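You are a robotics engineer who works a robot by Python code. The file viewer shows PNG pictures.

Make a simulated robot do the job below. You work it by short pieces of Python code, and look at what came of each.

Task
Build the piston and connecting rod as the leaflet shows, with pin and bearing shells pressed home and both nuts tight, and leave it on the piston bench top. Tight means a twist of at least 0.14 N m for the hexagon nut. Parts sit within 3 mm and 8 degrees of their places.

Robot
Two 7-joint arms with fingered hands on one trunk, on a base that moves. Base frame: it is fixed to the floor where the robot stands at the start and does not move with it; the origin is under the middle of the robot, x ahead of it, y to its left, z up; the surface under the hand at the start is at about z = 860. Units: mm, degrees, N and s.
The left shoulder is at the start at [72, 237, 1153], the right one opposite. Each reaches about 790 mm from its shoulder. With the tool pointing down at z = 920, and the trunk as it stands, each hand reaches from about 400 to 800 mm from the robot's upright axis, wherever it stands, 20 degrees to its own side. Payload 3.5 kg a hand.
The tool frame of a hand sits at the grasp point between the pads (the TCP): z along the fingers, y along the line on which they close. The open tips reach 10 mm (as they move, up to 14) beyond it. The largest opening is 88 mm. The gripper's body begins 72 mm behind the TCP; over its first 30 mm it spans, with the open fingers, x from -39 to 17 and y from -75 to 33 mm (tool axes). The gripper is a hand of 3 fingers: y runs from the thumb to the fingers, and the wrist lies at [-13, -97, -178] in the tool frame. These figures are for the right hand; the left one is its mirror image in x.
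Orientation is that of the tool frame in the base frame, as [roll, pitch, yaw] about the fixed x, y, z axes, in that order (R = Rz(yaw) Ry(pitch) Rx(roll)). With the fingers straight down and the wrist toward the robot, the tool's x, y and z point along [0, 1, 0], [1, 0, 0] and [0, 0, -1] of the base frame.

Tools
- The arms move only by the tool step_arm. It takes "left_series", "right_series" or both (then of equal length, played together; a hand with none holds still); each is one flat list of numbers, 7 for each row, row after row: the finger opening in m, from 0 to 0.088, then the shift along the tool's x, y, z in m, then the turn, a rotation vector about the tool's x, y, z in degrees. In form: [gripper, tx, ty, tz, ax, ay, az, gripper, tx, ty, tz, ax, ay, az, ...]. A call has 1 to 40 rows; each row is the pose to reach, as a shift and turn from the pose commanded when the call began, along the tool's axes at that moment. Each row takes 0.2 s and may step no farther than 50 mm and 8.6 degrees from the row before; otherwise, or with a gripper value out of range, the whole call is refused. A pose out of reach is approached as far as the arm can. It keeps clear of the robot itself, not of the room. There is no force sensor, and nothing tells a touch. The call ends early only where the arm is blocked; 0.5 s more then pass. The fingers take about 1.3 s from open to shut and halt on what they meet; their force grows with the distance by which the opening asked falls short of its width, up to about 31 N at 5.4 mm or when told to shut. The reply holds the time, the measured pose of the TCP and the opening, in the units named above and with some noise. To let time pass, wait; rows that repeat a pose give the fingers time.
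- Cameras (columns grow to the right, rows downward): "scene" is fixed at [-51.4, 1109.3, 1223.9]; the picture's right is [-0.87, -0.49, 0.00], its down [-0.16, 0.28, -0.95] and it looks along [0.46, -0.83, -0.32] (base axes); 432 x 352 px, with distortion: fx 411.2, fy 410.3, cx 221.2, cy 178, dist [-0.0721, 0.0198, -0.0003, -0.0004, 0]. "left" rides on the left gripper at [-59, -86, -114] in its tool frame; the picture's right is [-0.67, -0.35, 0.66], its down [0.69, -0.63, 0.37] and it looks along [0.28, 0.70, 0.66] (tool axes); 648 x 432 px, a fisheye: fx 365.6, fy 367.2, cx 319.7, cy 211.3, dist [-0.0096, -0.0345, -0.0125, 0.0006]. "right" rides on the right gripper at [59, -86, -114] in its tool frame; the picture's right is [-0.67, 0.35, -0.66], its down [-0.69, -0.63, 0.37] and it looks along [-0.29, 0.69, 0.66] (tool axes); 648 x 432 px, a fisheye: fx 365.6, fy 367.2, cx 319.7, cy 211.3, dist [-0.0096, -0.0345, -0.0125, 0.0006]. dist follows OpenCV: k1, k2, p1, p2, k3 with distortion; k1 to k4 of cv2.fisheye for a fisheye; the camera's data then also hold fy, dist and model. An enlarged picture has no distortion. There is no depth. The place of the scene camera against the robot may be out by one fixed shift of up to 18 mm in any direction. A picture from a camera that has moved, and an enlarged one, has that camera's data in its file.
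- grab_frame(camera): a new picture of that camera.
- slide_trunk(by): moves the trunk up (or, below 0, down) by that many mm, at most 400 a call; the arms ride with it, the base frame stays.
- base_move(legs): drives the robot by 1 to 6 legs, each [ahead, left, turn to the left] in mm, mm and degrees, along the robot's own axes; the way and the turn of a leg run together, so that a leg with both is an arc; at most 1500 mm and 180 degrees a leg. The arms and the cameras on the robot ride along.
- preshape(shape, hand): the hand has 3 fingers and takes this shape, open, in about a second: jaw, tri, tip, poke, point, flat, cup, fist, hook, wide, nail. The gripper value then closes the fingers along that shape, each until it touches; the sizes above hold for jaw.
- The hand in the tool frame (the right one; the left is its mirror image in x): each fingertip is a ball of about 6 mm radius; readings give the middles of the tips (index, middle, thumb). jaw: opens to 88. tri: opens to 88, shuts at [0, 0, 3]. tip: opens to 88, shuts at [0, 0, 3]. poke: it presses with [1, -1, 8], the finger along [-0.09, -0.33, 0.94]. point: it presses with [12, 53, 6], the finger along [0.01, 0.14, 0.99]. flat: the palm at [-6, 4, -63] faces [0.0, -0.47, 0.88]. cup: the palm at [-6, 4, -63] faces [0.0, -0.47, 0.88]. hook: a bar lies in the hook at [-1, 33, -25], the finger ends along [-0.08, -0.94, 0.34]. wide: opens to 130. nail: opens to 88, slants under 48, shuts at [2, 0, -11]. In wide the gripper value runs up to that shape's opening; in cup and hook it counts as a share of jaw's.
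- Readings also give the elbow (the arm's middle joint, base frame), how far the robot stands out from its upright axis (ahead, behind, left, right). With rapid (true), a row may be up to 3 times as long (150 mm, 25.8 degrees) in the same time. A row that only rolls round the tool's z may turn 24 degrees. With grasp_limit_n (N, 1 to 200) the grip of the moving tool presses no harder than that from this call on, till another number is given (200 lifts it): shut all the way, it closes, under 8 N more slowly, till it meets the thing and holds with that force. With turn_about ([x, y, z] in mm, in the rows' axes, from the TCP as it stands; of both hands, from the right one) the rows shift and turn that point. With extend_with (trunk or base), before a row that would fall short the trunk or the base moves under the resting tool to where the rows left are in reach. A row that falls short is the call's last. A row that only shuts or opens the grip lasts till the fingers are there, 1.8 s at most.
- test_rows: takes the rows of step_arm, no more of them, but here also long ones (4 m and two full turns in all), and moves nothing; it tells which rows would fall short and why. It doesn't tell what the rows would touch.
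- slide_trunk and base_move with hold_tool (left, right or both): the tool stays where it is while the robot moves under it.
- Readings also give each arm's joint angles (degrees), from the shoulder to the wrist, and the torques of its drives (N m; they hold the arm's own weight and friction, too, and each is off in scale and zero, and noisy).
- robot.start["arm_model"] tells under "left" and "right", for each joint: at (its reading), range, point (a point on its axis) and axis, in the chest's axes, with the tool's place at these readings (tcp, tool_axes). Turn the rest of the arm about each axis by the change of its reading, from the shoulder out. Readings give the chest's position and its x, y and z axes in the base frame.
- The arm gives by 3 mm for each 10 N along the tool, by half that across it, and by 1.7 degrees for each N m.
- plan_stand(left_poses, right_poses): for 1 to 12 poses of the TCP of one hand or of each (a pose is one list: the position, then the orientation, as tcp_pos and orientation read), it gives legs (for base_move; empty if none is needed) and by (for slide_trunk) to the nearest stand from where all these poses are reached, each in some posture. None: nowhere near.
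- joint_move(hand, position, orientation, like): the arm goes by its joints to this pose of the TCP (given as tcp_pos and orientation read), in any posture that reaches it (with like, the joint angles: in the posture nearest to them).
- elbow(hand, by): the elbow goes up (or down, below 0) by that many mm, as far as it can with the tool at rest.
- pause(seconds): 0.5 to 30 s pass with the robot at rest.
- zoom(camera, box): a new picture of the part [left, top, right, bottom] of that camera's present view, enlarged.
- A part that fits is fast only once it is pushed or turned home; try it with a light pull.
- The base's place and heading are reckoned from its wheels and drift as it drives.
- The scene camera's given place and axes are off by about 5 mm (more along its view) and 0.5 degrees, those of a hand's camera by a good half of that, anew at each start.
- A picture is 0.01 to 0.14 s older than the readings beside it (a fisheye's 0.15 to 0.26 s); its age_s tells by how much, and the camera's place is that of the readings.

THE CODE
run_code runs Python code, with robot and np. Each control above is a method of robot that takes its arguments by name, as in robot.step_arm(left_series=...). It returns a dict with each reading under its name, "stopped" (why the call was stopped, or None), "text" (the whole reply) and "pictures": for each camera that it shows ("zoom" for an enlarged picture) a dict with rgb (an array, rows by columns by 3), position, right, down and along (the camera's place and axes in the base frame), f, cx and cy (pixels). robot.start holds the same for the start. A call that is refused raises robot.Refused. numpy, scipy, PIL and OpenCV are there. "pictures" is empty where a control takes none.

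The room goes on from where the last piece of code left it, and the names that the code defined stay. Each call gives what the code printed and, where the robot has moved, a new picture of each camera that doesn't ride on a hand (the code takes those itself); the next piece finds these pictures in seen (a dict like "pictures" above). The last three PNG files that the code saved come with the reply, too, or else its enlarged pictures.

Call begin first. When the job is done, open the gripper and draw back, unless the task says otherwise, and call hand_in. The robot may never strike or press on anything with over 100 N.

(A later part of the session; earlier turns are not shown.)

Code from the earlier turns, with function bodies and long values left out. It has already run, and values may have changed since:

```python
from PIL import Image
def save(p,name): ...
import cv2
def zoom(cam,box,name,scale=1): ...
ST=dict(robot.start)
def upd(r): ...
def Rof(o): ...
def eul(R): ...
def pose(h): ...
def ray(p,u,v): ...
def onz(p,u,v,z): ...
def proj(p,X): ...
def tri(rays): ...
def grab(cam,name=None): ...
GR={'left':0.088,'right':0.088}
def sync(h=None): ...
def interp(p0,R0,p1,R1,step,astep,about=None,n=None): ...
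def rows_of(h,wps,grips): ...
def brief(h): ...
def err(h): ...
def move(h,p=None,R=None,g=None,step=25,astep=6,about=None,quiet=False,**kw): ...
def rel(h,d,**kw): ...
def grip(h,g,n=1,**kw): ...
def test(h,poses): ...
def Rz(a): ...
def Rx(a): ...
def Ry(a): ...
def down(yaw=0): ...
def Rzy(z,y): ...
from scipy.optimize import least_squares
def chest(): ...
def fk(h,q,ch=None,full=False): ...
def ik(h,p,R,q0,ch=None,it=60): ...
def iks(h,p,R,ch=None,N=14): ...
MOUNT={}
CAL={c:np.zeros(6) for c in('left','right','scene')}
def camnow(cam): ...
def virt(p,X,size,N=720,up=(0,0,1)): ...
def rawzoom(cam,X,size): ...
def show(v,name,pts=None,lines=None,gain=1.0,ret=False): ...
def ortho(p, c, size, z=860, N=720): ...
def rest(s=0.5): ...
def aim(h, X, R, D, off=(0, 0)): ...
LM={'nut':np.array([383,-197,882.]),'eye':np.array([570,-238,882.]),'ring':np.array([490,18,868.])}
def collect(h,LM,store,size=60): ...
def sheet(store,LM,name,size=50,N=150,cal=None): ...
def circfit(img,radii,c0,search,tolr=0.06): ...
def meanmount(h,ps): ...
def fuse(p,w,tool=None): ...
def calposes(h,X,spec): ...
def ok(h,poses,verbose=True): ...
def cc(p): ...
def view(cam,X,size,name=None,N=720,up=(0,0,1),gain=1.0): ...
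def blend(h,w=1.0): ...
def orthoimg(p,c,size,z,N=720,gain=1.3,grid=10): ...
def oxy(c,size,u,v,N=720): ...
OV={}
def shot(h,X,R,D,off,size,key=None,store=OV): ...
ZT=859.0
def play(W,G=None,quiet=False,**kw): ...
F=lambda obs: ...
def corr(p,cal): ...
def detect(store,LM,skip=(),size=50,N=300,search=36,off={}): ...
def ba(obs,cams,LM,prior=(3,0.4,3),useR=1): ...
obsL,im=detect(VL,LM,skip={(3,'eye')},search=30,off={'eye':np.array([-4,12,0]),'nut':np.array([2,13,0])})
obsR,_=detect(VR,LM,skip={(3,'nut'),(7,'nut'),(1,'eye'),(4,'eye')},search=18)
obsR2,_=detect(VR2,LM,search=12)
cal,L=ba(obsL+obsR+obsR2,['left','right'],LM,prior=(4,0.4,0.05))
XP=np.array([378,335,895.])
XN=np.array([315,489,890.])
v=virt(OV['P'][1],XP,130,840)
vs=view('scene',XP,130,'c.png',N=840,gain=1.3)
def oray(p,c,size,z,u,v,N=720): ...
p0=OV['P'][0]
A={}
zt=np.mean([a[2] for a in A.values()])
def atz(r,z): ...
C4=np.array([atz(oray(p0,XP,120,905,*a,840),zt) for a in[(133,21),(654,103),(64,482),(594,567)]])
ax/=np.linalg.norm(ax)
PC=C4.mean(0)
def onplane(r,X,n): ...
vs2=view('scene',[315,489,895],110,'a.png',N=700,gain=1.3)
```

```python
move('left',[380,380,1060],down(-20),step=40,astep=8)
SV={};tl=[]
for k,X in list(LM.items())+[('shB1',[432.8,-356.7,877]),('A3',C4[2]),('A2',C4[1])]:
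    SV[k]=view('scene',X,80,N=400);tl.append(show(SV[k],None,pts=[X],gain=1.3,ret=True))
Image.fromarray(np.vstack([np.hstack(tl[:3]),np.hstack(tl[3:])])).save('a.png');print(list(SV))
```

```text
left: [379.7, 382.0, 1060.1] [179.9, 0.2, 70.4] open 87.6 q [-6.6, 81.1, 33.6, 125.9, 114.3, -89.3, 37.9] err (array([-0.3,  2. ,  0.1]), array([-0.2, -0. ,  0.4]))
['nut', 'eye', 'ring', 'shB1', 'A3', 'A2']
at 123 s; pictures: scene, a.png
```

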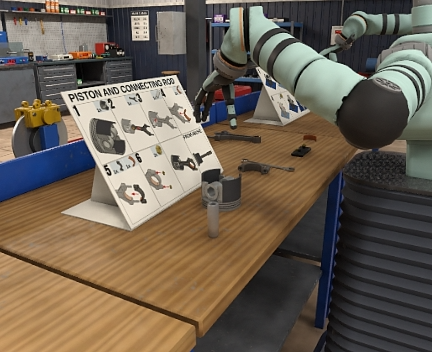

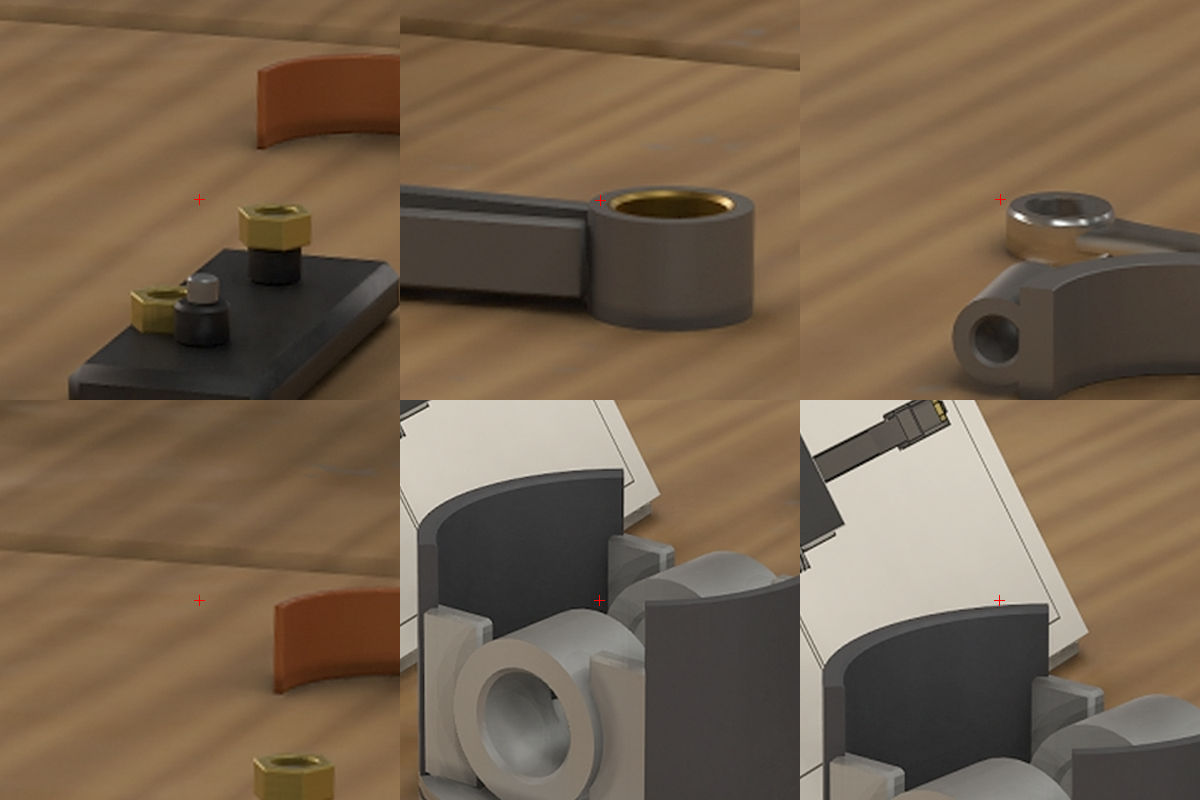

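```python
so=[]
for (k,X),uv in zip(list(LM.items())+[('shB1',[432.8,-356.7,877]),('A3',C4[2]),('A2',C4[1])],[(274.5,210),(271,203),(260,205),(278,204),(245,209),(247,204)]):
    o,d=ray(SV[k],*uv);so.append((SV[k]['raw'],proj(SV[k]['raw'],o+d*1000)[0],np.array(X,float)))
def fs(x):
    r=[]
    for p,uv,X in so:
        o,d=ray(corr(p,np.r_[x,0]),*uv);e=X-o;r+=list((e-d*(e@d))/0.5)
    return np.r_[r,x[:3]/10,x[3:]/0.4]
s=least_squares(fs,np.zeros(6));print(s.x,np.linalg.norm(s.fun[:18].reshape(-1,3),axis=1)*.5);CAL['scene']=np.r_[s.x,0]
p=cc(vs2['raw']);vv=virt(p,[325,487,895],110,700);
o,d=ray(vs2,351,164);uv=proj(vs2['raw'],o+d*700)[0];o2,d2=ray(vs2,350,555);uv2=proj(vs2['raw'],o2+d2*700)[0]
b=onz(p,*uv2,ZT);print('pin base',b);o,d=ray(p,*uv);t=np.linalg.norm((b-o)[:2])/np.linalg.norm(d[:2]);print('top',o+d*t)
move('right',[480,-250,1080],down(-30),step=40,astep=8)
for sh in('jaw','tip','tri','nail','wide','poke'):
    r=upd(robot.preshape(shape=sh,hand='right'));print(sh,r['right_opening'],r['right_fingertips'])
    if sh=='poke':break
    for g in(50,22,12,0):
        grip('right',g,quiet=True);rest(0.5);print('   ',g,ST['right_opening'],ST['right_fingertips'])
    tl.append(show(view('right',pose('right')[0]+[0,0,15],110,N=400),None,gain=1.5,ret=True))
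    grip('right',88,quiet=True)
tl.append(show(view('right',pose('right')[0]+[0,0,15],110,N=400),None,gain=1.5,ret=True))
Image.fromarray(np.vstack([np.hstack(tl[6:9]),np.hstack(tl[9:12])])).save('a.png')
r=upd(robot.preshape(shape='jaw',hand='right'))
```

```text
[-4.42 -2.21 10.19 -0.04 -0.3  -0.41] [0.67 0.07 0.06 0.47 0.22 0.41]
pin base [324.64 487.45 859.  ]
top [324.8  487.54 926.34]
right: [480.5, -250.0, 1079.0] [179.9, 0.2, 60.2] open 87.8 q [100.5, 78.6, -79.4, 123.5, -145.1, 108.5, -117.6] err (array([ 0.5,  0. , -1. ]), array([-0.2,  0. ,  0.2]))
jaw 87.8 [[5.1, 48.9, 1.9], [-8.8, 50.0, 2.8], [-0.4, -50.6, 1.0]]
    50 49.5 [[4.6, 31.2, 3.2], [-9.1, 30.9, 2.1], [0.1, -31.7, 3.8]]
    22 21.5 [[5.8, 16.4, 2.9], [-8.9, 16.2, 3.3], [0.0, -16.7, 3.1]]
    12 10.4 [[5.7, 11.8, 3.6], [-8.9, 12.4, 2.9], [0.7, -12.1, 3.1]]
    0 0.0 [[4.6, -3.3, 1.5], [-11.1, 1.0, 2.1], [-1.8, 4.2, 0.1]]
tip 81.2 [[-0.4, 48.5, 2.1], [-6.3, -2.1, -35.9], [-0.4, -49.6, 1.2]]
    50 48.9 [[0.2, 31.0, 4.0], [-7.8, -2.8, -39.5], [0.0, -30.6, 2.2]]
    22 19.5 [[0.8, 16.5, 4.4], [-7.7, -2.7, -39.3], [0.1, -16.5, 3.6]]
    12 8.9 [[0.5, 11.6, 3.9], [-7.0, -3.1, -39.6], [0.2, -11.1, 2.5]]
    0 0.0 [[5.7, -20.7, -9.7], [-8.2, 2.2, -44.2], [-2.7, 13.6, -6.1]]
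tri 80.0 [[6.5, 48.5, 2.5], [-7.2, 45.4, 4.8], [-0.1, -50.1, 0.7]]
    50 50.1 [[7.2, 30.5, 2.7], [-7.4, 30.8, 2.7], [-0.3, -31.2, 4.1]]
    22 20.5 [[7.8, 15.8, 3.0], [-6.8, 17.3, 2.7], [0.0, -17.0, 3.0]]
    12 11.3 [[6.7, 12.8, 2.9], [-6.3, 11.2, 4.3], [0.1, -12.0, 2.0]]
    0 0.0 [[7.0, 0.0, 3.3], [-8.5, 0.0, 1.8], [0.5, 3.4, -0.2]]
nail 86.2 [[1.6, 47.3, 1.2], [-7.8, -2.8, -34.9], [-0.4, -49.3, 1.5]]
    50 50.2 [[0.3, 31.0, -10.5], [-7.5, -3.0, -37.9], [0.1, -32.0, -10.0]]
    22 21.8 [[2.7, 16.4, -10.9], [-7.0, -3.4, -39.6], [1.3, -17.4, -10.5]]
    12 10.4 [[2.0, 12.0, -10.1], [-6.4, -3.0, -38.9], [2.3, -13.3, -10.8]]
    0 0.0 [[4.2, 1.5, -10.9], [-6.1, -2.9, -45.8], [0.4, -3.6, -12.2]]
wide 128.4 [[5.0, 69.7, -12.0], [-9.1, 65.7, -9.3], [0.0, -69.9, -12.1]]
    50 49.5 [[4.8, 30.8, 2.6], [-8.7, 30.4, 3.6], [-1.0, -31.9, 3.4]]
    22 20.5 [[4.9, 17.1, 4.4], [-9.4, 17.1, 3.1], [0.2, -17.1, 2.8]]
    12 13.0 [[5.4, 12.0, 2.9], [-9.3, 11.7, 2.8], [-0.2, -12.7, 2.7]]
    0 0.1 [[5.4, 0.6, 2.6], [-10.1, -1.0, 2.0], [-2.1, 4.8, -0.4]]
poke 0.0 [[2.2, 4.4, 4.1], [-7.5, -3.0, -34.2], [9.2, 0.5, -33.0]]
at 187 s; pictures: scene, a.png
```

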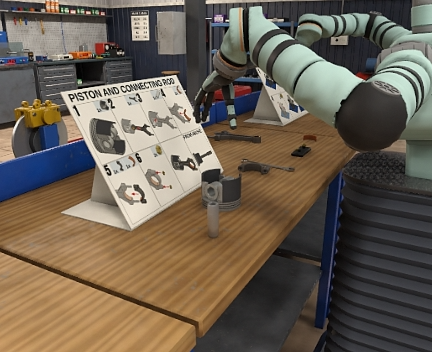

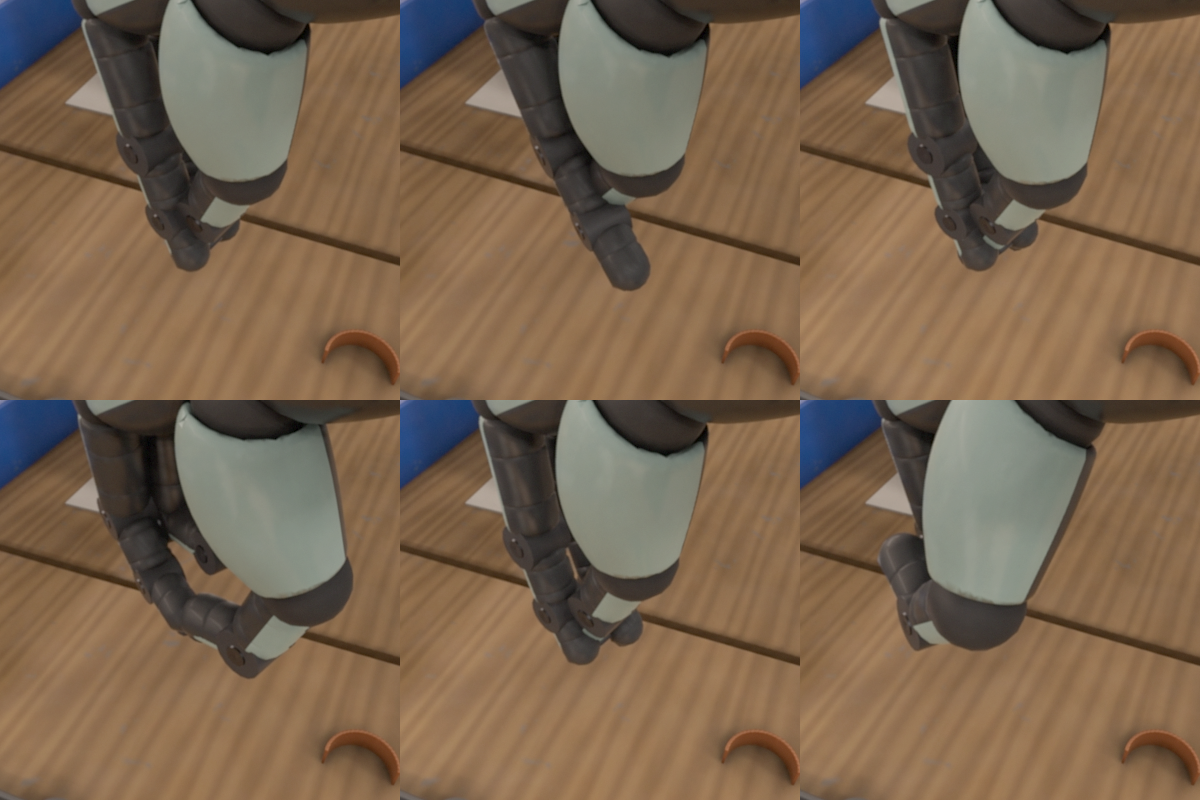

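```python
r=upd(robot.elbow(hand='left',by=200));print(ST['left_elbow'])
move('left',[390,340,1060],down(30),step=40,astep=8)
tl=[]
def side(lbl):
    rest(0.5);t,R=pose('left');v=view('scene',t+[0,0,35],170,N=400)
    tips=np.array(ST['left_fingertips'])@R.T+t
    a=show(v,None,pts=np.vstack([tips,t]),gain=1.4,ret=True);cv2.putText(a,lbl,(5,20),0,0.7,(255,255,255),2);tl.append(a)
side('jaw 88')
grip('left',22,quiet=True);side('jaw 22')
grip('left',4,quiet=True);side('jaw 4');print(ST['left_fingertips'])
r=upd(robot.preshape(shape='nail',hand='left'));grip('left',14,quiet=True);side('nail 14')
r=upd(robot.preshape(shape='poke',hand='left'));side('poke');print(ST['left_fingertips'])
r=upd(robot.preshape(shape='wide',hand='left'));grip('left',105,quiet=True);side('wide 105');print(ST['left_fingertips'])
Image.fromarray(np.vstack([np.hstack(tl[:3]),np.hstack(tl[3:])])).save('a.png')
```

```text
[20.0, 529.8, 1259.0]
left: [388.2, 342.7, 1061.0] [-180.0, 0.2, 120.0] open 87.6 q [-55.3, 114.3, 69.8, 134.2, 97.7, -91.8, 117.6] err (array([-1.8,  2.7,  1. ]), array([-0.2, -0.1, -0. ]))
[[-5.4, 7.7, 2.8], [10.3, 8.1, 3.5], [0.7, -7.7, 1.4]]
[[-1.7, 0.2, 2.6], [6.7, -3.0, -39.8], [-6.6, -2.1, -33.8]]
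[[-5.0, 57.9, -2.7], [8.0, 58.9, -0.4], [-1.4, -58.0, -3.1]]
at 205 s; pictures: scene, a.png
```

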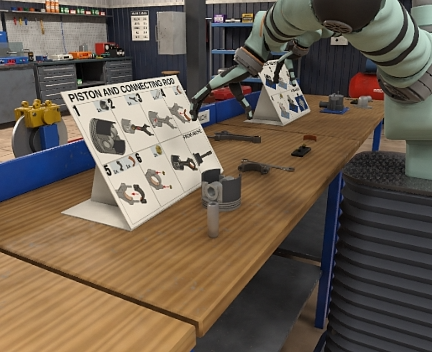

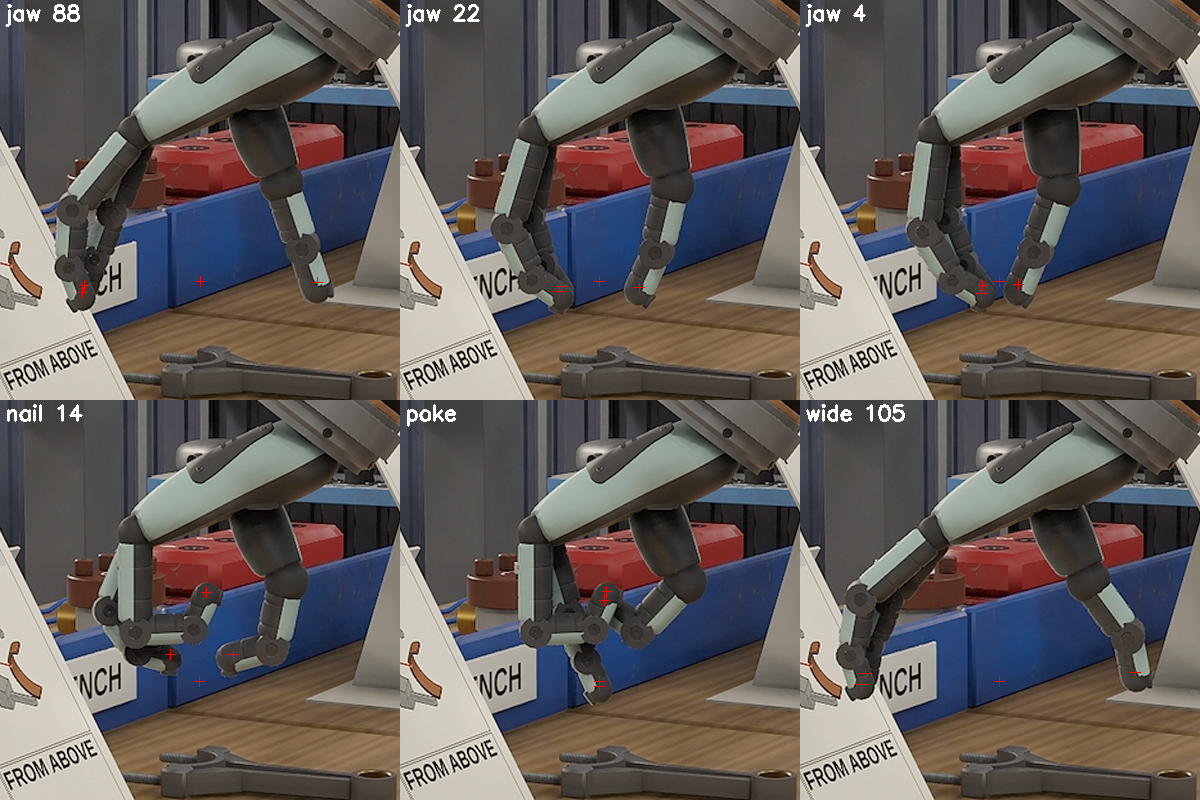

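```python
S=np.array([530,-80.])
def track(h,poses,q0=None,n=6):
    q=np.array(q0 if q0 is not None else ST[h+'_joint angles'],float);p0,R0=fk(h,q)
    for p,R in poses:
        p=np.array(p,float);worst=0
        for pp,RR in interp(p0,R0,p,R,60,15):
            q,e=ik(h,pp,RR,q,it=25);worst=max(worst,e)
        pts=fk(h,q,None,True)[2];print('  ',h,np.round(p),np.round(q),round(worst,3),'elbow',np.round(pts[3]),'wrist',np.round(pts[5]));p0,R0=p,R
    return q
RH=Rzy([0,1,0],[1,0,0])
print('rod pick');iks('right',[656,-228,872],down(-83))
for psi in(90,110,125):
    print('hold',psi);iks('right',[*S,984],Rz(psi-90)@RH)
    print('pin');iks('left',np.r_[S,899]+Rz(psi-90)@[0,60,0],Rz(psi-90)@Rzy([0,-1,-1],[1,0,0]))
print('pin pick')
for yaw in(-30,-60,-90,-120):
    print(yaw);iks('left',[325,487,914],Rz(yaw)@Rzy([0,1,-1],[1,0,0]))
print('piston');iks('left',[391,339,910],down(-9));iks('left',[*S,910],down(0))
```

```text
rod pick
   right [  90.   14. -112.   18. -121.   98. -100.] margin 16 elbow [ 361. -197. 1125.] wrist [ 632. -133. 1050.]
   right [  79.    4.   10.   17.    2. -109.  130.] margin 15 elbow [ 353. -185. 1097.] wrist [ 632. -133. 1050.]
   right [ 84.  -2.  67.  18. -58. -99. 121.] margin 16 elbow [ 352. -170. 1102.] wrist [ 632. -133. 1050.]
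   right [  81.   -1.   46.   18.   79.  103. -121.] margin 16 elbow [ 351. -175. 1098.] wrist [ 632. -133. 1050.]
hold 90
   right [ 59.  61. -77. 100. -98. -27. -87.] margin 44 elbow [ 260. -453. 1092.] wrist [ 433. -258.  971.]
   right [  26.   33.  -20.   99.  -88.   31. -157.] margin 15 elbow [ 178. -383.  929.] wrist [ 433. -258.  972.]
   right [ 48.  58. -62. 100.  52.  17.  95.] margin 44 elbow [ 239. -454. 1053.] wrist [ 433. -258.  971.]
   right [ 22.  14.  -2.  98.  97. -54.  46.] margin 37 elbow [ 161. -302.  890.] wrist [ 433. -258.  971.]
pin
   left [  56.   39.  -60.  100. -160.   48.  -97.] margin 4 elbow [ 295.  366. 1028.] wrist [ 433.  115. 1016.]
   left [ 47.  32. -47. 100.  48. -55.  96.] margin 44 elbow [270. 349. 982.] wrist [ 433.  115. 1016.]
   left [ 112.   31. -136.  100.  -12.  -36. -140.] margin 11 elbow [ 360.  253. 1257.] wrist [ 433.  115. 1016.]
hold 110
   right [ 72.  56. -91.  82.  23.  50. 118.] margin 54 elbow [ 299. -421. 1121.] wrist [ 500. -280.  971.]
   right [ 34.  10.   9.  80. 117. -88.  44.] margin 33 elbow [ 218. -275.  913.] wrist [ 500. -280.  971.]
   right [  79.   56. -104.   82. -117.  -55.  -42.] margin 43 elbow [ 312. -410. 1146.] wrist [ 500. -280.  971.]
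pin
   left [ 29.   9. -32. 109.  24. -81. 106.] margin 32 elbow [191. 258. 897.] wrist [ 372.   70. 1016.]
   left [ 113.   26. -131.  109.   26.  -62. -144.] margin 16 elbow [ 361.  226. 1257.] wrist [ 372.   70. 1016.]
   left [  31.   12.  -34.  109.  158.   81. -117.] margin 6 elbow [200. 270. 902.] wrist [ 372.   70. 1016.]
hold 125
   right [ 74.  48. -92.  63.   1.  74. 125.] margin 47 elbow [ 323. -382. 1112.] wrist [ 553. -281.  971.]
   right [  45.    9.   13.   62.  129. -111.   46.] margin 32 elbow [ 267. -264.  949.] wrist [ 553. -281.  971.]
   right [  82.   47. -108.   63. -122.  -78.  -19.] margin 39 elbow [ 335. -368. 1138.] wrist [ 553. -281.  971.]
pin
   left [ 24.  -2. -34. 109.   6. -91. 118.] margin 21 elbow [158. 204. 884.] wrist [ 339.   24. 1016.]
   left [ 108.   23. -120.  110.   49.  -83. -142.] margin 27 elbow [ 366.  215. 1228.] wrist [ 339.   24. 1016.]
   left [  31.    7.  -41.  109.  135.   96. -107.] margin 29 elbow [194. 242. 897.] wrist [ 339.   24. 1016.]
pin pick
-30
   left [-35.  51.  27. 136.  45. -55.  -8.] margin 8 elbow [-102.  472. 1033.] wrist [ 183.  434. 1049.]
   left [  5. 122. -56. 138. -16. -53. 100.] margin 6 elbow [  74.  506. 1305.] wrist [ 183.  434. 1049.]
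   left [ 65.  -8. 112. 138. 128. 145. -22.] margin 6 elbow [297. 177. 989.] wrist [ 183.  434. 1049.]
-60
   left [-64.  80.  34. 121. -48.   9.  59.] margin 2 elbow [ -71.  522. 1197.] wrist [ 175.  512. 1049.]
   left [ -31.   43.   38.  123. -113.   62.   74.] margin 21 elbow [-101.  450. 1000.] wrist [ 175.  512. 1049.]
   left [154.  90. 138. 120. -75. -54. 137.] margin 9 elbow [ 123.  493. 1330.] wrist [ 175.  512. 1049.]
   left [-23.  34.  43. 124. 101. -77. -70.] margin 20 elbow [-78. 418. 952.] wrist [ 175.  512. 1049.]
   left [  95.   34.  137.  124.   11. -155. -151.] margin 9 elbow [ 353.  332. 1184.] wrist [ 176.  513. 1049.]
   left [110.  52. 145. 123.  73. 115. -87.] margin 2 elbow [ 310.  391. 1272.] wrist [ 175.  513. 1049.]
-90
   left [-32.  61.  33. 105. -79.  73.  29.] margin 34 elbow [ -67.  505. 1068.] wrist [ 208.  584. 1049.]
   left [ -17.   43.   43.  106.  134. -102.  -90.] margin 30 elbow [-38. 458. 972.] wrist [ 208.  584. 1049.]
   left [  93.   41.  136.  106.  -10. -159. -163.] margin 5 elbow [ 338.  368. 1188.] wrist [ 208.  584. 1049.]
   left [ -31.  128.  -33.  105. -111.  -66.  164.] margin 8 elbow [ 119.  494. 1307.] wrist [ 208.  584. 1049.]
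   left [106.  55. 144. 105.  45. 121. -96.] margin 3 elbow [ 301.  409. 1257.] wrist [ 208.  584. 1049.]
-120
   left [-10. 106. -29.  86. -29.  85. -32.] margin 41 elbow [  71.  534. 1230.] wrist [ 272.  629. 1049.]
   left [ -11.   62.   27.   86.  161. -121. -106.] margin 3 elbow [  11.  511. 1035.] wrist [ 272.  629. 1049.]
piston
   left [-45. 127.  19. 129.  36. -28. 100.] margin 15 elbow [ 145.  488. 1299.] wrist [ 297.  367. 1088.]
   left [ 20.   1.  35. 133. 138. 148.  92.] margin 11 elbow [139. 254. 876.] wrist [ 297.  367. 1088.]
   left [  0.  56.   7. 132.  76. -92.  50.] margin 12 elbow [ 55. 492. 998.] wrist [ 297.  367. 1088.]
   left [  28.  102.  -45.  133. -146.   45. -131.] margin 11 elbow [ 102.  533. 1217.] wrist [ 297.  367. 1088.]
   left [ 102.  -15.  127.  134.   -0. -115.  -76.] margin 8 elbow [ 330.   88. 1150.] wrist [ 297.  367. 1088.]
   left [  65.    5.  -48.   80.   52. -114.  101.] margin 28 elbow [ 317.  185. 1016.] wrist [ 433.  -67. 1088.]
   left [ 115.   13. -115.   81. -126.   62.  -91.] margin 32 elbow [ 352.  154. 1252.] wrist [ 433.  -67. 1088.]
at 205 s; pictures: none, as the robot has not moved
```

```python
def goto(h,p,R,tol=0.8,**kw):
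    """move, then trim by the readings (free air only)"""
    r=move(h,p,R,quiet=True,**kw)
    if r['stopped']: return r
    e,a=err(h)
    if np.linalg.norm(e)>tol*1.6 or np.linalg.norm(a)>0.4:
        blend(h,0.75);r=move(h,p,R,quiet=True)
    print(brief(h),'err',err(h),'elbow',ST[h+'_elbow']);return r
grip('left',118,quiet=True)
R=down(-9)
goto('left',[PC[0],PC[1],1010],R,step=30)
goto('left',[PC[0],PC[1],950],R,step=20)
rest()
v=view('left',[PC[0],PC[1],925],190,None);t,Rm=pose('left')
tips=np.array(ST['left_fingertips'])@Rm.T+t;print(tips)
def circle(c,n,r,k=48):
    n=np.array(n,float);n/=np.linalg.norm(n);a=np.cross(n,[0.3,0.5,0.81]);a/=np.linalg.norm(a);b=np.cross(n,a);th=np.linspace(0,2*np.pi,k+1)
    return np.array(c)+r*(np.outer(np.cos(th),a)+np.outer(np.sin(th),b))
show(v,'a.png',pts=np.vstack([tips,C4]),lines=[circle(PC,[0,0,1],45.2)],gain=1.3)
v=view('scene',[PC[0],PC[1],925],190,None);show(v,'b.png',pts=np.vstack([tips,C4]),lines=[circle(PC,[0,0,1],45.2)],gain=1.3)
```

```text
left: [390.7, 340.0, 1009.2] [-179.7, 0.3, 80.8] open 119.9 q [-52.8, 106.3, 54.8, 131.1, 88.3, -53.5, 58.5] err (array([-0.5,  0.8, -0.8]), array([-0.2,  0.3, -0.2])) elbow [65.1, 526.8, 1256.0]
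left: [391.4, 339.0, 950.2] [-180.0, 0.1, 80.9] open 120.0 q [-58.0, 113.2, 44.5, 130.2, 64.9, -40.3, 71.2] err (array([ 0.2, -0.2,  0.2]), array([-0.1,  0. , -0.1])) elbow [93.9, 517.1, 1266.5]
[[453.67 324.38 957.41]
 [456.73 337.16 956.79]
 [327.71 349.82 958.4 ]]
at 211 s; pictures: scene, a.png, b.png
```

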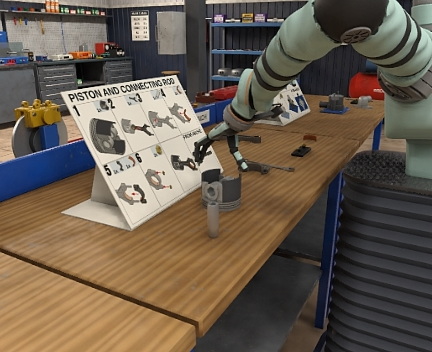

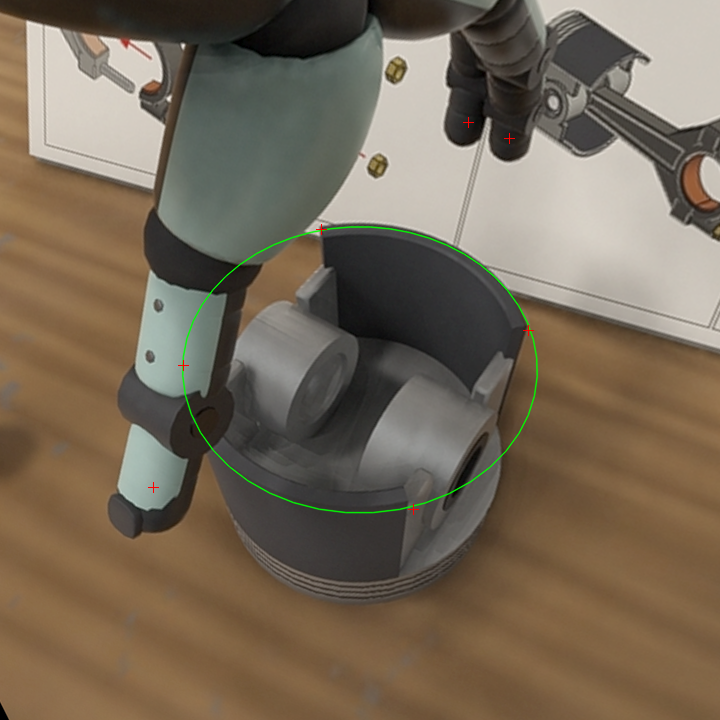

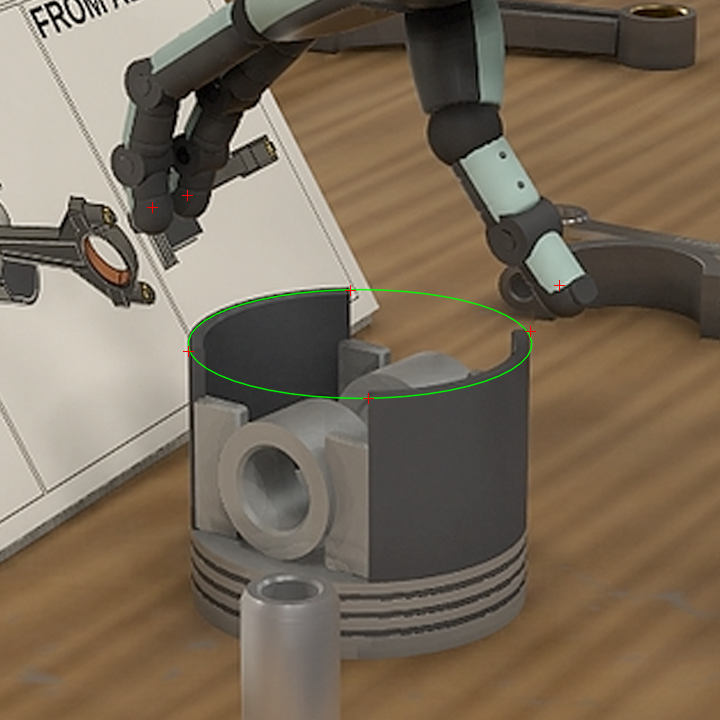

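```python
RP=down(-9)@Rx(-17)
print(ok('left',[([PC[0],PC[1],960],RP),([PC[0],PC[1],906],RP)]))
goto('left',[PC[0],PC[1],960],RP,step=20)
goto('left',[PC[0],PC[1],906],RP,step=12)
def tips(h):
    t,R=pose(h);return np.array(ST[h+'_fingertips'])@R.T+t
grip('left',98,quiet=True);rest();print(tips('left'))
v=view('scene',[PC[0],PC[1],915],170,None,N=600);a=show(v,None,pts=np.vstack([tips('left'),C4]),lines=[circle(PC,[0,0,1],45.2)],gain=1.3,ret=True)
grip('left',0);rest();print(ST['left_opening'],tips('left'))
v=view('scene',[PC[0],PC[1],915],170,None,N=600);b=show(v,None,pts=np.vstack([tips('left'),C4]),lines=[circle(PC,[0,0,1],45.2)],gain=1.3,ret=True)
Image.fromarray(np.hstack([a,b])).save('a.png')
```

```text
True
left: [391.2, 339.2, 959.6] [162.9, -0.1, 81.1] open 120.0 q [-51.0, 104.0, 31.9, 137.6, 24.3, -36.8, 96.2] err (array([ 0. , -0. , -0.4]), array([ 0.1, -0.1,  0.1])) elbow [53.4, 531.6, 1238.9]
left: [391.8, 340.3, 905.8] [163.0, -0.1, 80.8] open 120.0 q [-57.6, 122.8, 20.5, 132.5, -10.5, -43.3, 140.5] err (array([ 0.6,  1.1, -0.2]), array([ 0.1, -0. , -0.2])) elbow [133.0, 504.7, 1275.5]
[[442.37 324.73 925.69]
 [443.27 338.66 923.51]
 [342.6  346.48 892.88]]
left: [392.3, 338.9, 907.2] [162.8, -0.1, 80.9] open 97.3 q [-57.3, 122.8, 20.5, 132.7, -10.1, -43.4, 140.4] err (array([ 1.1, -0.3,  1.2]), array([ 0.1, -0.2, -0.1]))
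95.9 [[443.59 325.08 924.79]
 [441.9  340.85 921.02]
 [344.54 347.79 892.89]]
at 216 s; pictures: scene, a.png
```

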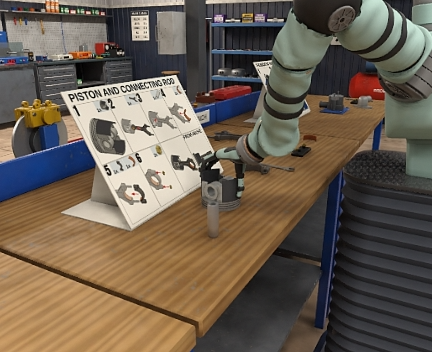

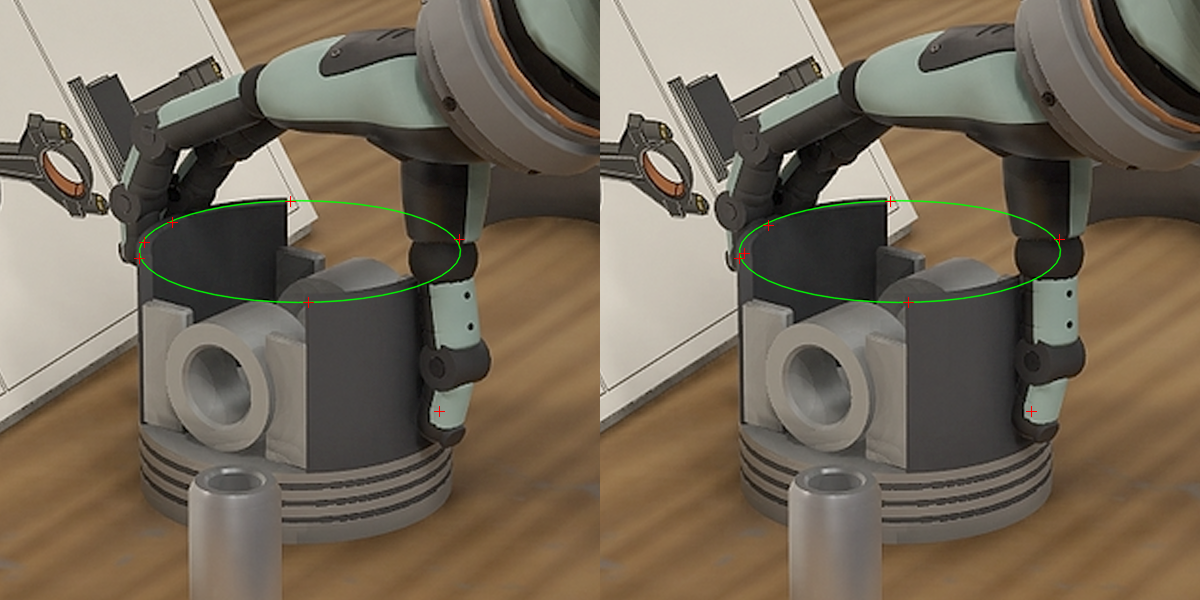

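```python
rel('left',[0,0,15],step=5);rest();print(ST['left_opening'],ST['left_elbow'])
v=view('scene',[PC[0],PC[1],915],170,None,N=600);a=show(v,None,pts=np.vstack([tips('left'),C4+[0,0,15]]),lines=[circle(PC+[0,0,15],[0,0,1],45.2)],gain=1.3,ret=True)
rest(2)
v=view('scene',[PC[0],PC[1],915],170,None,N=600);b=show(v,None,pts=np.vstack([tips('left'),C4+[0,0,15]]),lines=[circle(PC+[0,0,15],[0,0,1],45.2)],gain=1.3,ret=True)
Image.fromarray(np.hstack([a,b])).save('a.png')
S=np.array([495,-85.]);PSI=100
RP2=Rz(PSI-81)@RP
path=[([395,335,965],RP),([420,150,965],Rz(-10)@RP),([480,-40,965],Rz(5)@RP),([*S,930],RP2)]
print(ok('left',path));track('left',path)
```

```text
left: [390.5, 338.5, 919.1] [162.9, -0.1, 81.0] open 86.3 q [-50.1, 119.2, 16.9, 134.8, -4.9, -41.1, 132.9] err (array([-0.7, -0.7, -1.9]), array([ 0.1, -0.1, -0. ]))
86.4 [113.4, 510.9, 1278.2]
left hand would fall short: row 6, 7, 8, 9, 10, 11 (row 6: joint 1, 2 at its end (1 is at the shoulder); short by 48.0 mm and 4.0 degrees; another posture of the arm reaches the last pose; with extend_with the robot looks for a place from which the rows are in reach)
False
   left [395. 335. 965.] [-24.  96.  10. 139.  39. -43.  81.] 0.0 elbow [  43.  542. 1198.] wrist [ 254.  370. 1107.]
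   left [420. 150. 965.] [ 31.  54. -32. 142.  52. -93.  79.] 0.1 elbow [ 188.  461. 1012.] wrist [ 290.  210. 1106.]
   left [480. -40. 965.] [  49.    7.  -45.  110.   35. -124.   96.] 0.001 elbow [271. 219. 957.] wrist [ 337.  -17. 1107.]
   left [495. -85. 930.] [  50.   -7.  -46.   90.   20. -124.  106.] 0.0 elbow [253. 148. 959.] wrist [ 350.  -98. 1072.]
at 220 s; pictures: scene, a.png
```

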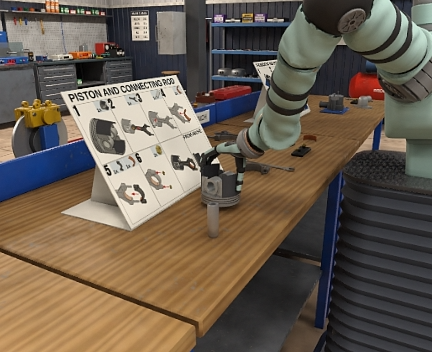

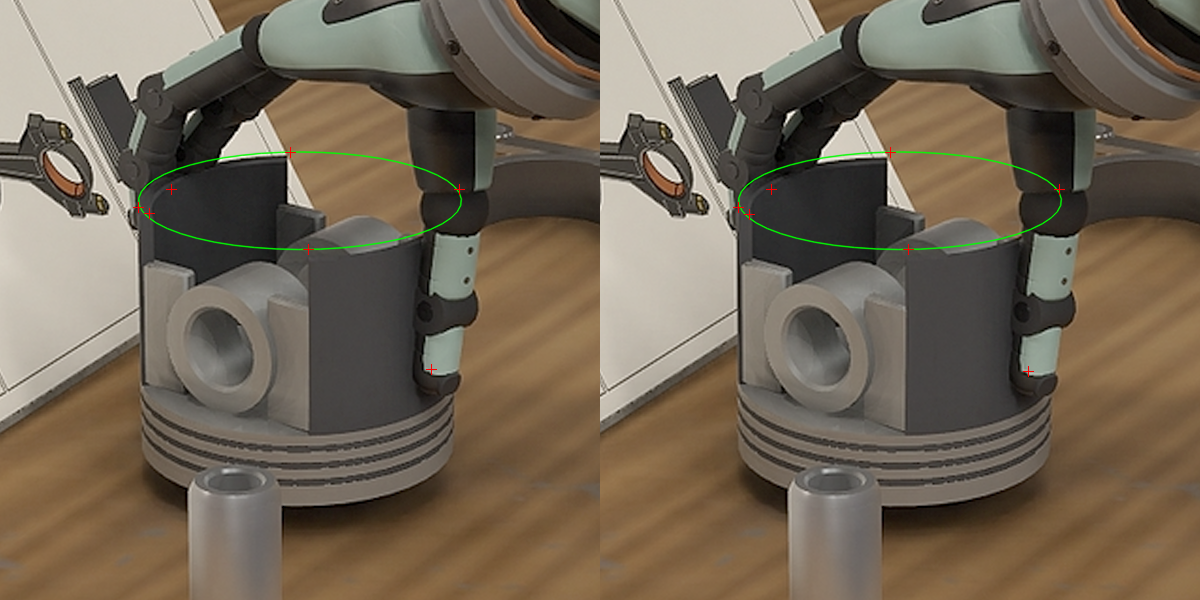

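```python
move('left',[395,330,965],RP,step=12)
r=upd(robot.elbow(hand='left',by=-150));print(ST['left_elbow'],brief('left'),err('left'))
path=[([425,200,965],Rz(-10)@RP),([450,100,965],Rz(-5)@RP),([480,-40,965],Rz(5)@RP),([*S,930],RP2)]
print(ok('left',path))
```

```text
left: [394.2, 330.1, 966.3] [163.1, -0.1, 80.9] open 86.4 q [-35.1, 104.0, 18.4, 139.2, 29.0, -40.1, 94.5] err (array([-0.8,  0.1,  1.3]), array([ 0.1,  0.1, -0.1]))
[15.3, 532.0, 1084.1] left: [395.2, 329.2, 964.9] [162.7, -0.1, 81.2] open 87.1 q [-13.7, 72.9, 11.6, 140.8, 56.2, -60.7, 58.9] (array([ 0.2, -0.8, -0.1]), array([ 0.1, -0.3,  0.2]))
True
at 223 s; pictures: scene
```

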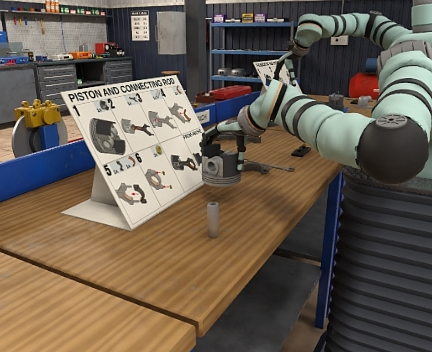

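```python
move('right',[540,-320,1080],down(-30),step=30)
for p,R in path:
    r=move('left',p,R,step=20,astep=4,quiet=True);print(brief('left'),err('left'),ST['left_elbow'])
    if r['stopped']:break
    if ST['left_elbow'][2]<1050:
        r=upd(robot.elbow(hand='left',by=70));print('  elbow',ST['left_elbow'])
rest()
v=view('scene',[*S,915],200,'a.png',N=600,gain=1.3)
```

```text
right: [539.4, -321.7, 1078.3] [-180.0, 0.2, 60.2] open 87.7 q [95.7, 81.6, -79.0, 108.5, -140.8, 96.0, -128.1] err (array([-0.6, -1.7, -1.7]), array([-0.2,  0.1,  0.2]))
left: [424.8, 198.2, 965.9] [163.0, -0.1, 71.0] open 87.0 q [21.8, 62.0, -20.9, 142.4, 54.4, -81.3, 69.5] (array([-0.2, -1.8,  0.9]), array([ 0.1, -0. ,  0. ])) [143.5, 492.4, 1029.3]
  elbow [157.8, 512.6, 1091.8]
left: [451.3, 100.4, 965.9] [163.0, -0.1, 75.8] open 86.9 q [46.3, 47.1, -45.5, 136.0, 50.8, -104.2, 94.6] (array([1.3, 0.4, 0.9]), array([ 0.1, -0. , -0.2])) [253.1, 414.3, 1024.6]
  elbow [278.4, 433.0, 1090.9]
left: [482.1, -41.2, 964.7] [162.9, -0.3, 86.3] open 86.8 q [69.8, 22.2, -64.4, 111.9, 56.9, -124.4, 124.9] (array([ 2.1, -1.2, -0.3]), array([ 0.3, -0.1,  0.3])) [342.0, 261.9, 1057.1]
left: [497.0, -85.6, 931.1] [162.7, -0.3, 100.1] open 86.8 q [69.8, 6.9, -65.6, 91.9, 54.4, -132.9, 137.0] (array([ 2. , -0.6,  1.1]), array([ 0.3, -0.2,  0.1])) [328.8, 189.0, 1034.3]
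  elbow [353.8, 188.9, 1099.7]
at 235 s; pictures: scene, a.png
```

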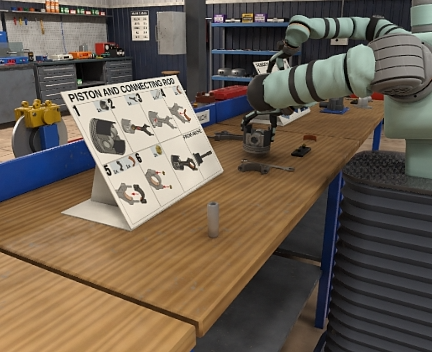

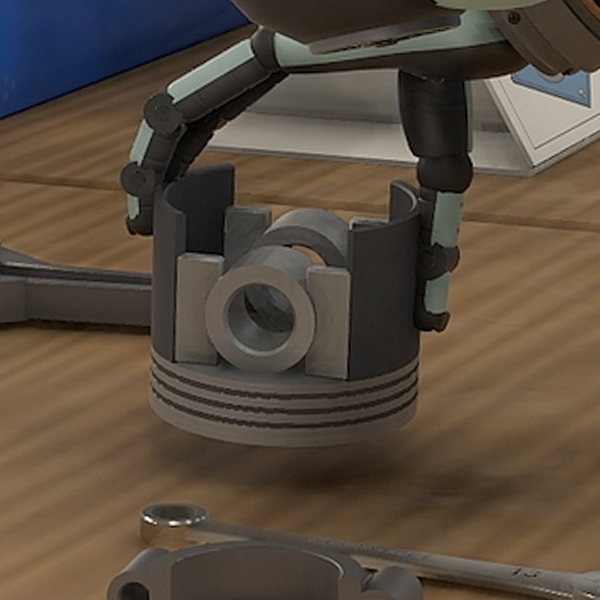

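```python
blend('left',0.7)
move('left',[*S,912],RP2,step=8)
move('left',[*S,906],RP2,step=2);rest()
print(ST['left_joint torques'])
grip('left',100,quiet=True);grip('left',116);rest()
move('left',[*S,965],RP2,step=12)
rest()
v=view('left',[*S,915],150,'a.png',gain=1.3);vP1=v
vP2=view('scene',[*S,905],150,'b.png',gain=1.3)
print(ST['left_elbow'])
```

```text
left: [494.3, -84.2, 913.8] [163.2, 0.3, 100.0] open 86.8 q [81.5, 11.2, -79.9, 91.5, 64.6, -124.3, 147.8] err (array([-0.7,  0.8,  1.8]), array([-0.3,  0.1, -0. ]))
left: [495.4, -86.3, 910.6] [163.4, 0.3, 99.9] open 86.8 q [81.3, 10.9, -79.8, 90.9, 64.4, -123.6, 147.2] err (array([ 0.4, -1.3,  4.6]), array([-0.4,  0.3, -0.1]))
[7.27, 2.28, 2.36, 1.93, 0.74, 0.27, -0.16]
left: [494.7, -85.9, 907.6] [163.1, 0.3, 99.9] open 119.0 q [80.9, 10.8, -80.5, 90.9, 63.5, -123.5, 147.7] err (array([-0.3, -0.9,  1.6]), array([-0.3,  0. , -0.1]))
left: [493.5, -85.5, 966.1] [163.1, 0.3, 99.9] open 116.2 q [85.0, 12.7, -74.6, 95.2, 72.7, -131.7, 149.3] err (array([-1.5, -0.5,  1.1]), array([-0.3,  0. , -0.1]))
[361.9, 194.8, 1116.5]
at 242 s; pictures: scene, a.png, b.png
```

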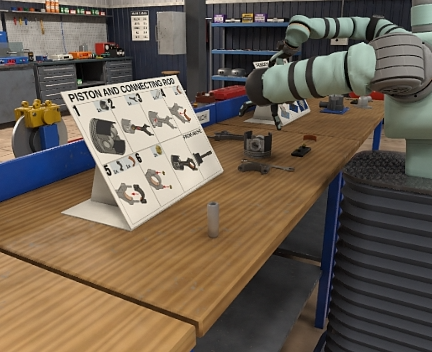

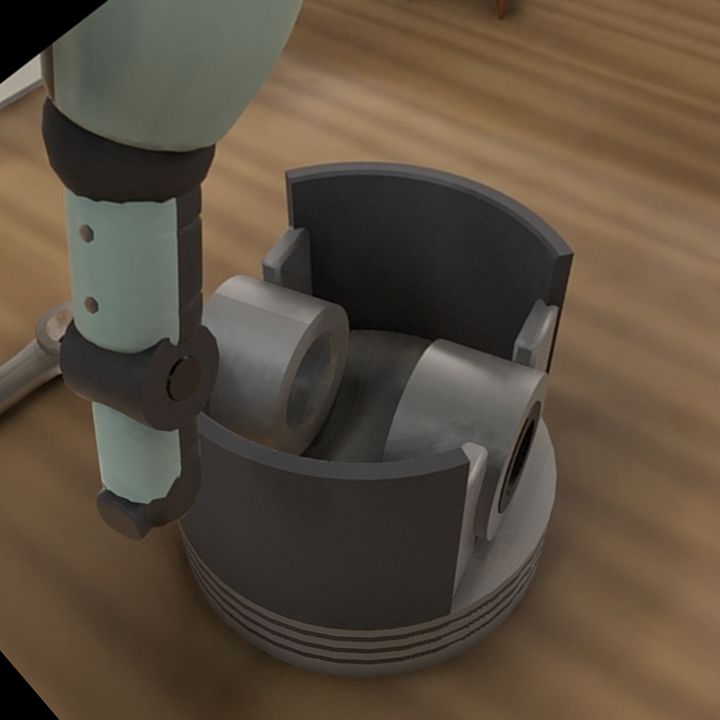

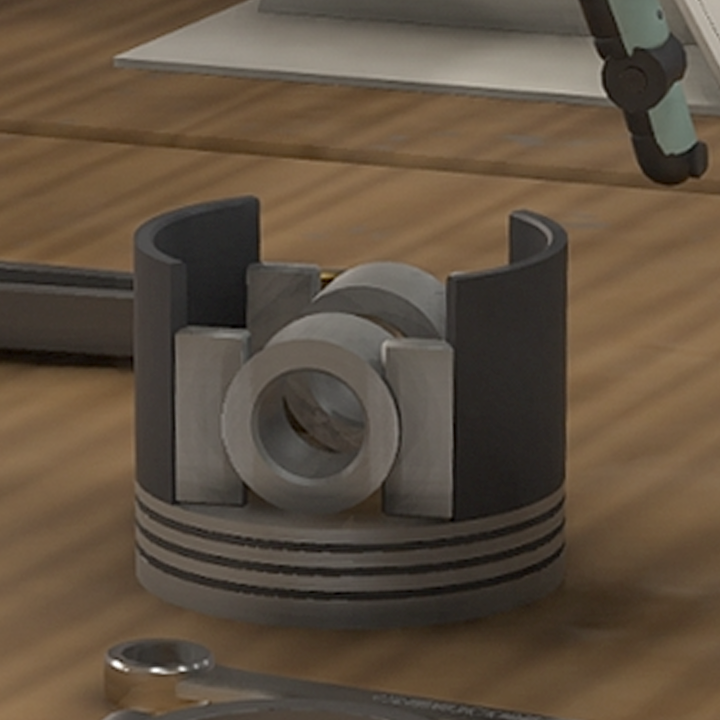

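```python
def steps(h,path,step=35,astep=7,zmin=1040,up=70):
    for p,R in path:
        r=move(h,p,R,step=step,astep=astep,quiet=True);print(brief(h),err(h),ST[h+'_elbow'])
        if r['stopped']:return False
        e=ST[h+'_elbow']
        if e[2]<zmin and e[0]>150:
            upd(robot.elbow(hand=h,by=up));print('  elbow',ST[h+'_elbow'])
    return True
r=upd(robot.preshape(shape='jaw',hand='left'));GR['left']=0.088
RN=Rz(-45)@Rzy([0,1,-1],[1,0,0])
PIN=np.array([324.7,487.5,914.])
path=[([460,40,1020],down(-10)),([420,200,1030],down(-25)),([380,350,1020],down(-35)@Ry(-15)),(PIN-RN@[0,0,70]+[0,0,20],RN)]
print(RN,down(-45)@Ry(-45),down(-45)@Ry(45))
print(ok('left',path));track('left',path)
```

```text
[[ 0.5   0.71  0.5 ]
 [ 0.5  -0.71  0.5 ]
 [ 0.71  0.   -0.71]] [[ 0.5   0.71 -0.5 ]
 [ 0.5  -0.71 -0.5 ]
 [-0.71  0.   -0.71]] [[ 0.5   0.71  0.5 ]
 [ 0.5  -0.71  0.5 ]
 [ 0.71  0.   -0.71]]
True
   left [ 460.   40. 1020.] [ 93.  49. -75. 121.  87. -97. 115.] 0.0 elbow [ 341.  355. 1217.] wrist [ 367.   69. 1198.]
   left [ 420.  200. 1030.] [ 75.  87. -61. 136.  90. -69.  69.] 0.001 elbow [ 196.  502. 1227.] wrist [ 338.  252. 1208.]
   left [ 380.  350. 1020.] [ 65. 114. -72. 119. 149. -48. -17.] 0.0 elbow [  69.  519. 1278.] wrist [ 334.  453. 1188.]
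   left [290. 452. 983.] [  85.  145. -120.  142.    8.  -12.   25.] 0.13 elbow [ -90.  474. 1275.] wrist [ 147.  455. 1114.]
at 243 s; pictures: scene
```

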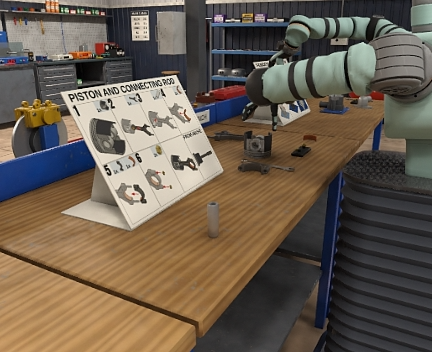

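```python
RN=down(-55)@Ry(45)
path=[([460,40,1020],down(-10)),([425,200,1030],down(-25)),([385,350,1020],down(-40)@Ry(20)),(PIN+[0,0,55],RN),(PIN,RN)]
print(ok('left',path))
steps('left',path[:4]);rest()
v=view('left',PIN-[0,0,15],120,None);vN1=v
def cyl_lines(c0,c1,r,o):
    c0=np.array(c0,float);c1=np.array(c1,float);a=(c1-c0)/np.linalg.norm(c1-c0);w=o-c0;w=w-a*(w@a);d=np.linalg.norm(w);w/=d;n=np.cross(a,w)
    s=r/d;c=np.sqrt(1-s*s);t=np.linspace(0,1,16)[:,None]
    return [c0+(c1-c0)*t+r*(w*s+n*c*sg) for sg in(1,-1)]
b=np.array([324.7,487.5,859]);show(v,'a.png',lines=[circle(b+[0,0,67.5],[0,0,1],9.3)]+cyl_lines(b+[0,0,4],b+[0,0,63],11,v['position']),gain=1.3)
```

```text
True
left: [457.8, 40.6, 1020.9] [179.5, 0.2, 80.4] open 82.5 q [79.1, 43.3, -58.0, 121.5, 89.0, -115.6, 115.8] (array([-2.2,  0.6,  0.9]), array([-0.3, -0.5,  0.4])) [340.9, 350.3, 1141.7]
left: [421.3, 199.2, 1030.0] [179.7, 0.1, 65.3] open 82.5 q [52.6, 77.2, -32.7, 135.3, 93.8, -87.2, 70.4] (array([-3.7, -0.8,  0. ]), array([-0.2, -0.2,  0.3])) [205.1, 503.6, 1151.4]
left: [381.5, 350.7, 1019.7] [179.7, -19.8, 50.3] open 82.5 q [22.1, 129.5, -31.3, 138.9, 76.5, -20.7, 24.7] (array([-3.5,  0.7, -0.3]), array([-0.3, -0.1,  0.2])) [56.2, 480.4, 1351.2]
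left: [322.3, 486.1, 968.0] [179.7, -44.8, 35.2] open 82.5 q [86.9, 139.4, -121.2, 131.4, 3.0, 6.2, 17.3] (array([-2.4, -1.4, -1. ]), array([-0.3,  0. , -0. ])) [-63.3, 494.1, 1269.2]
at 251 s; pictures: scene, a.png
```

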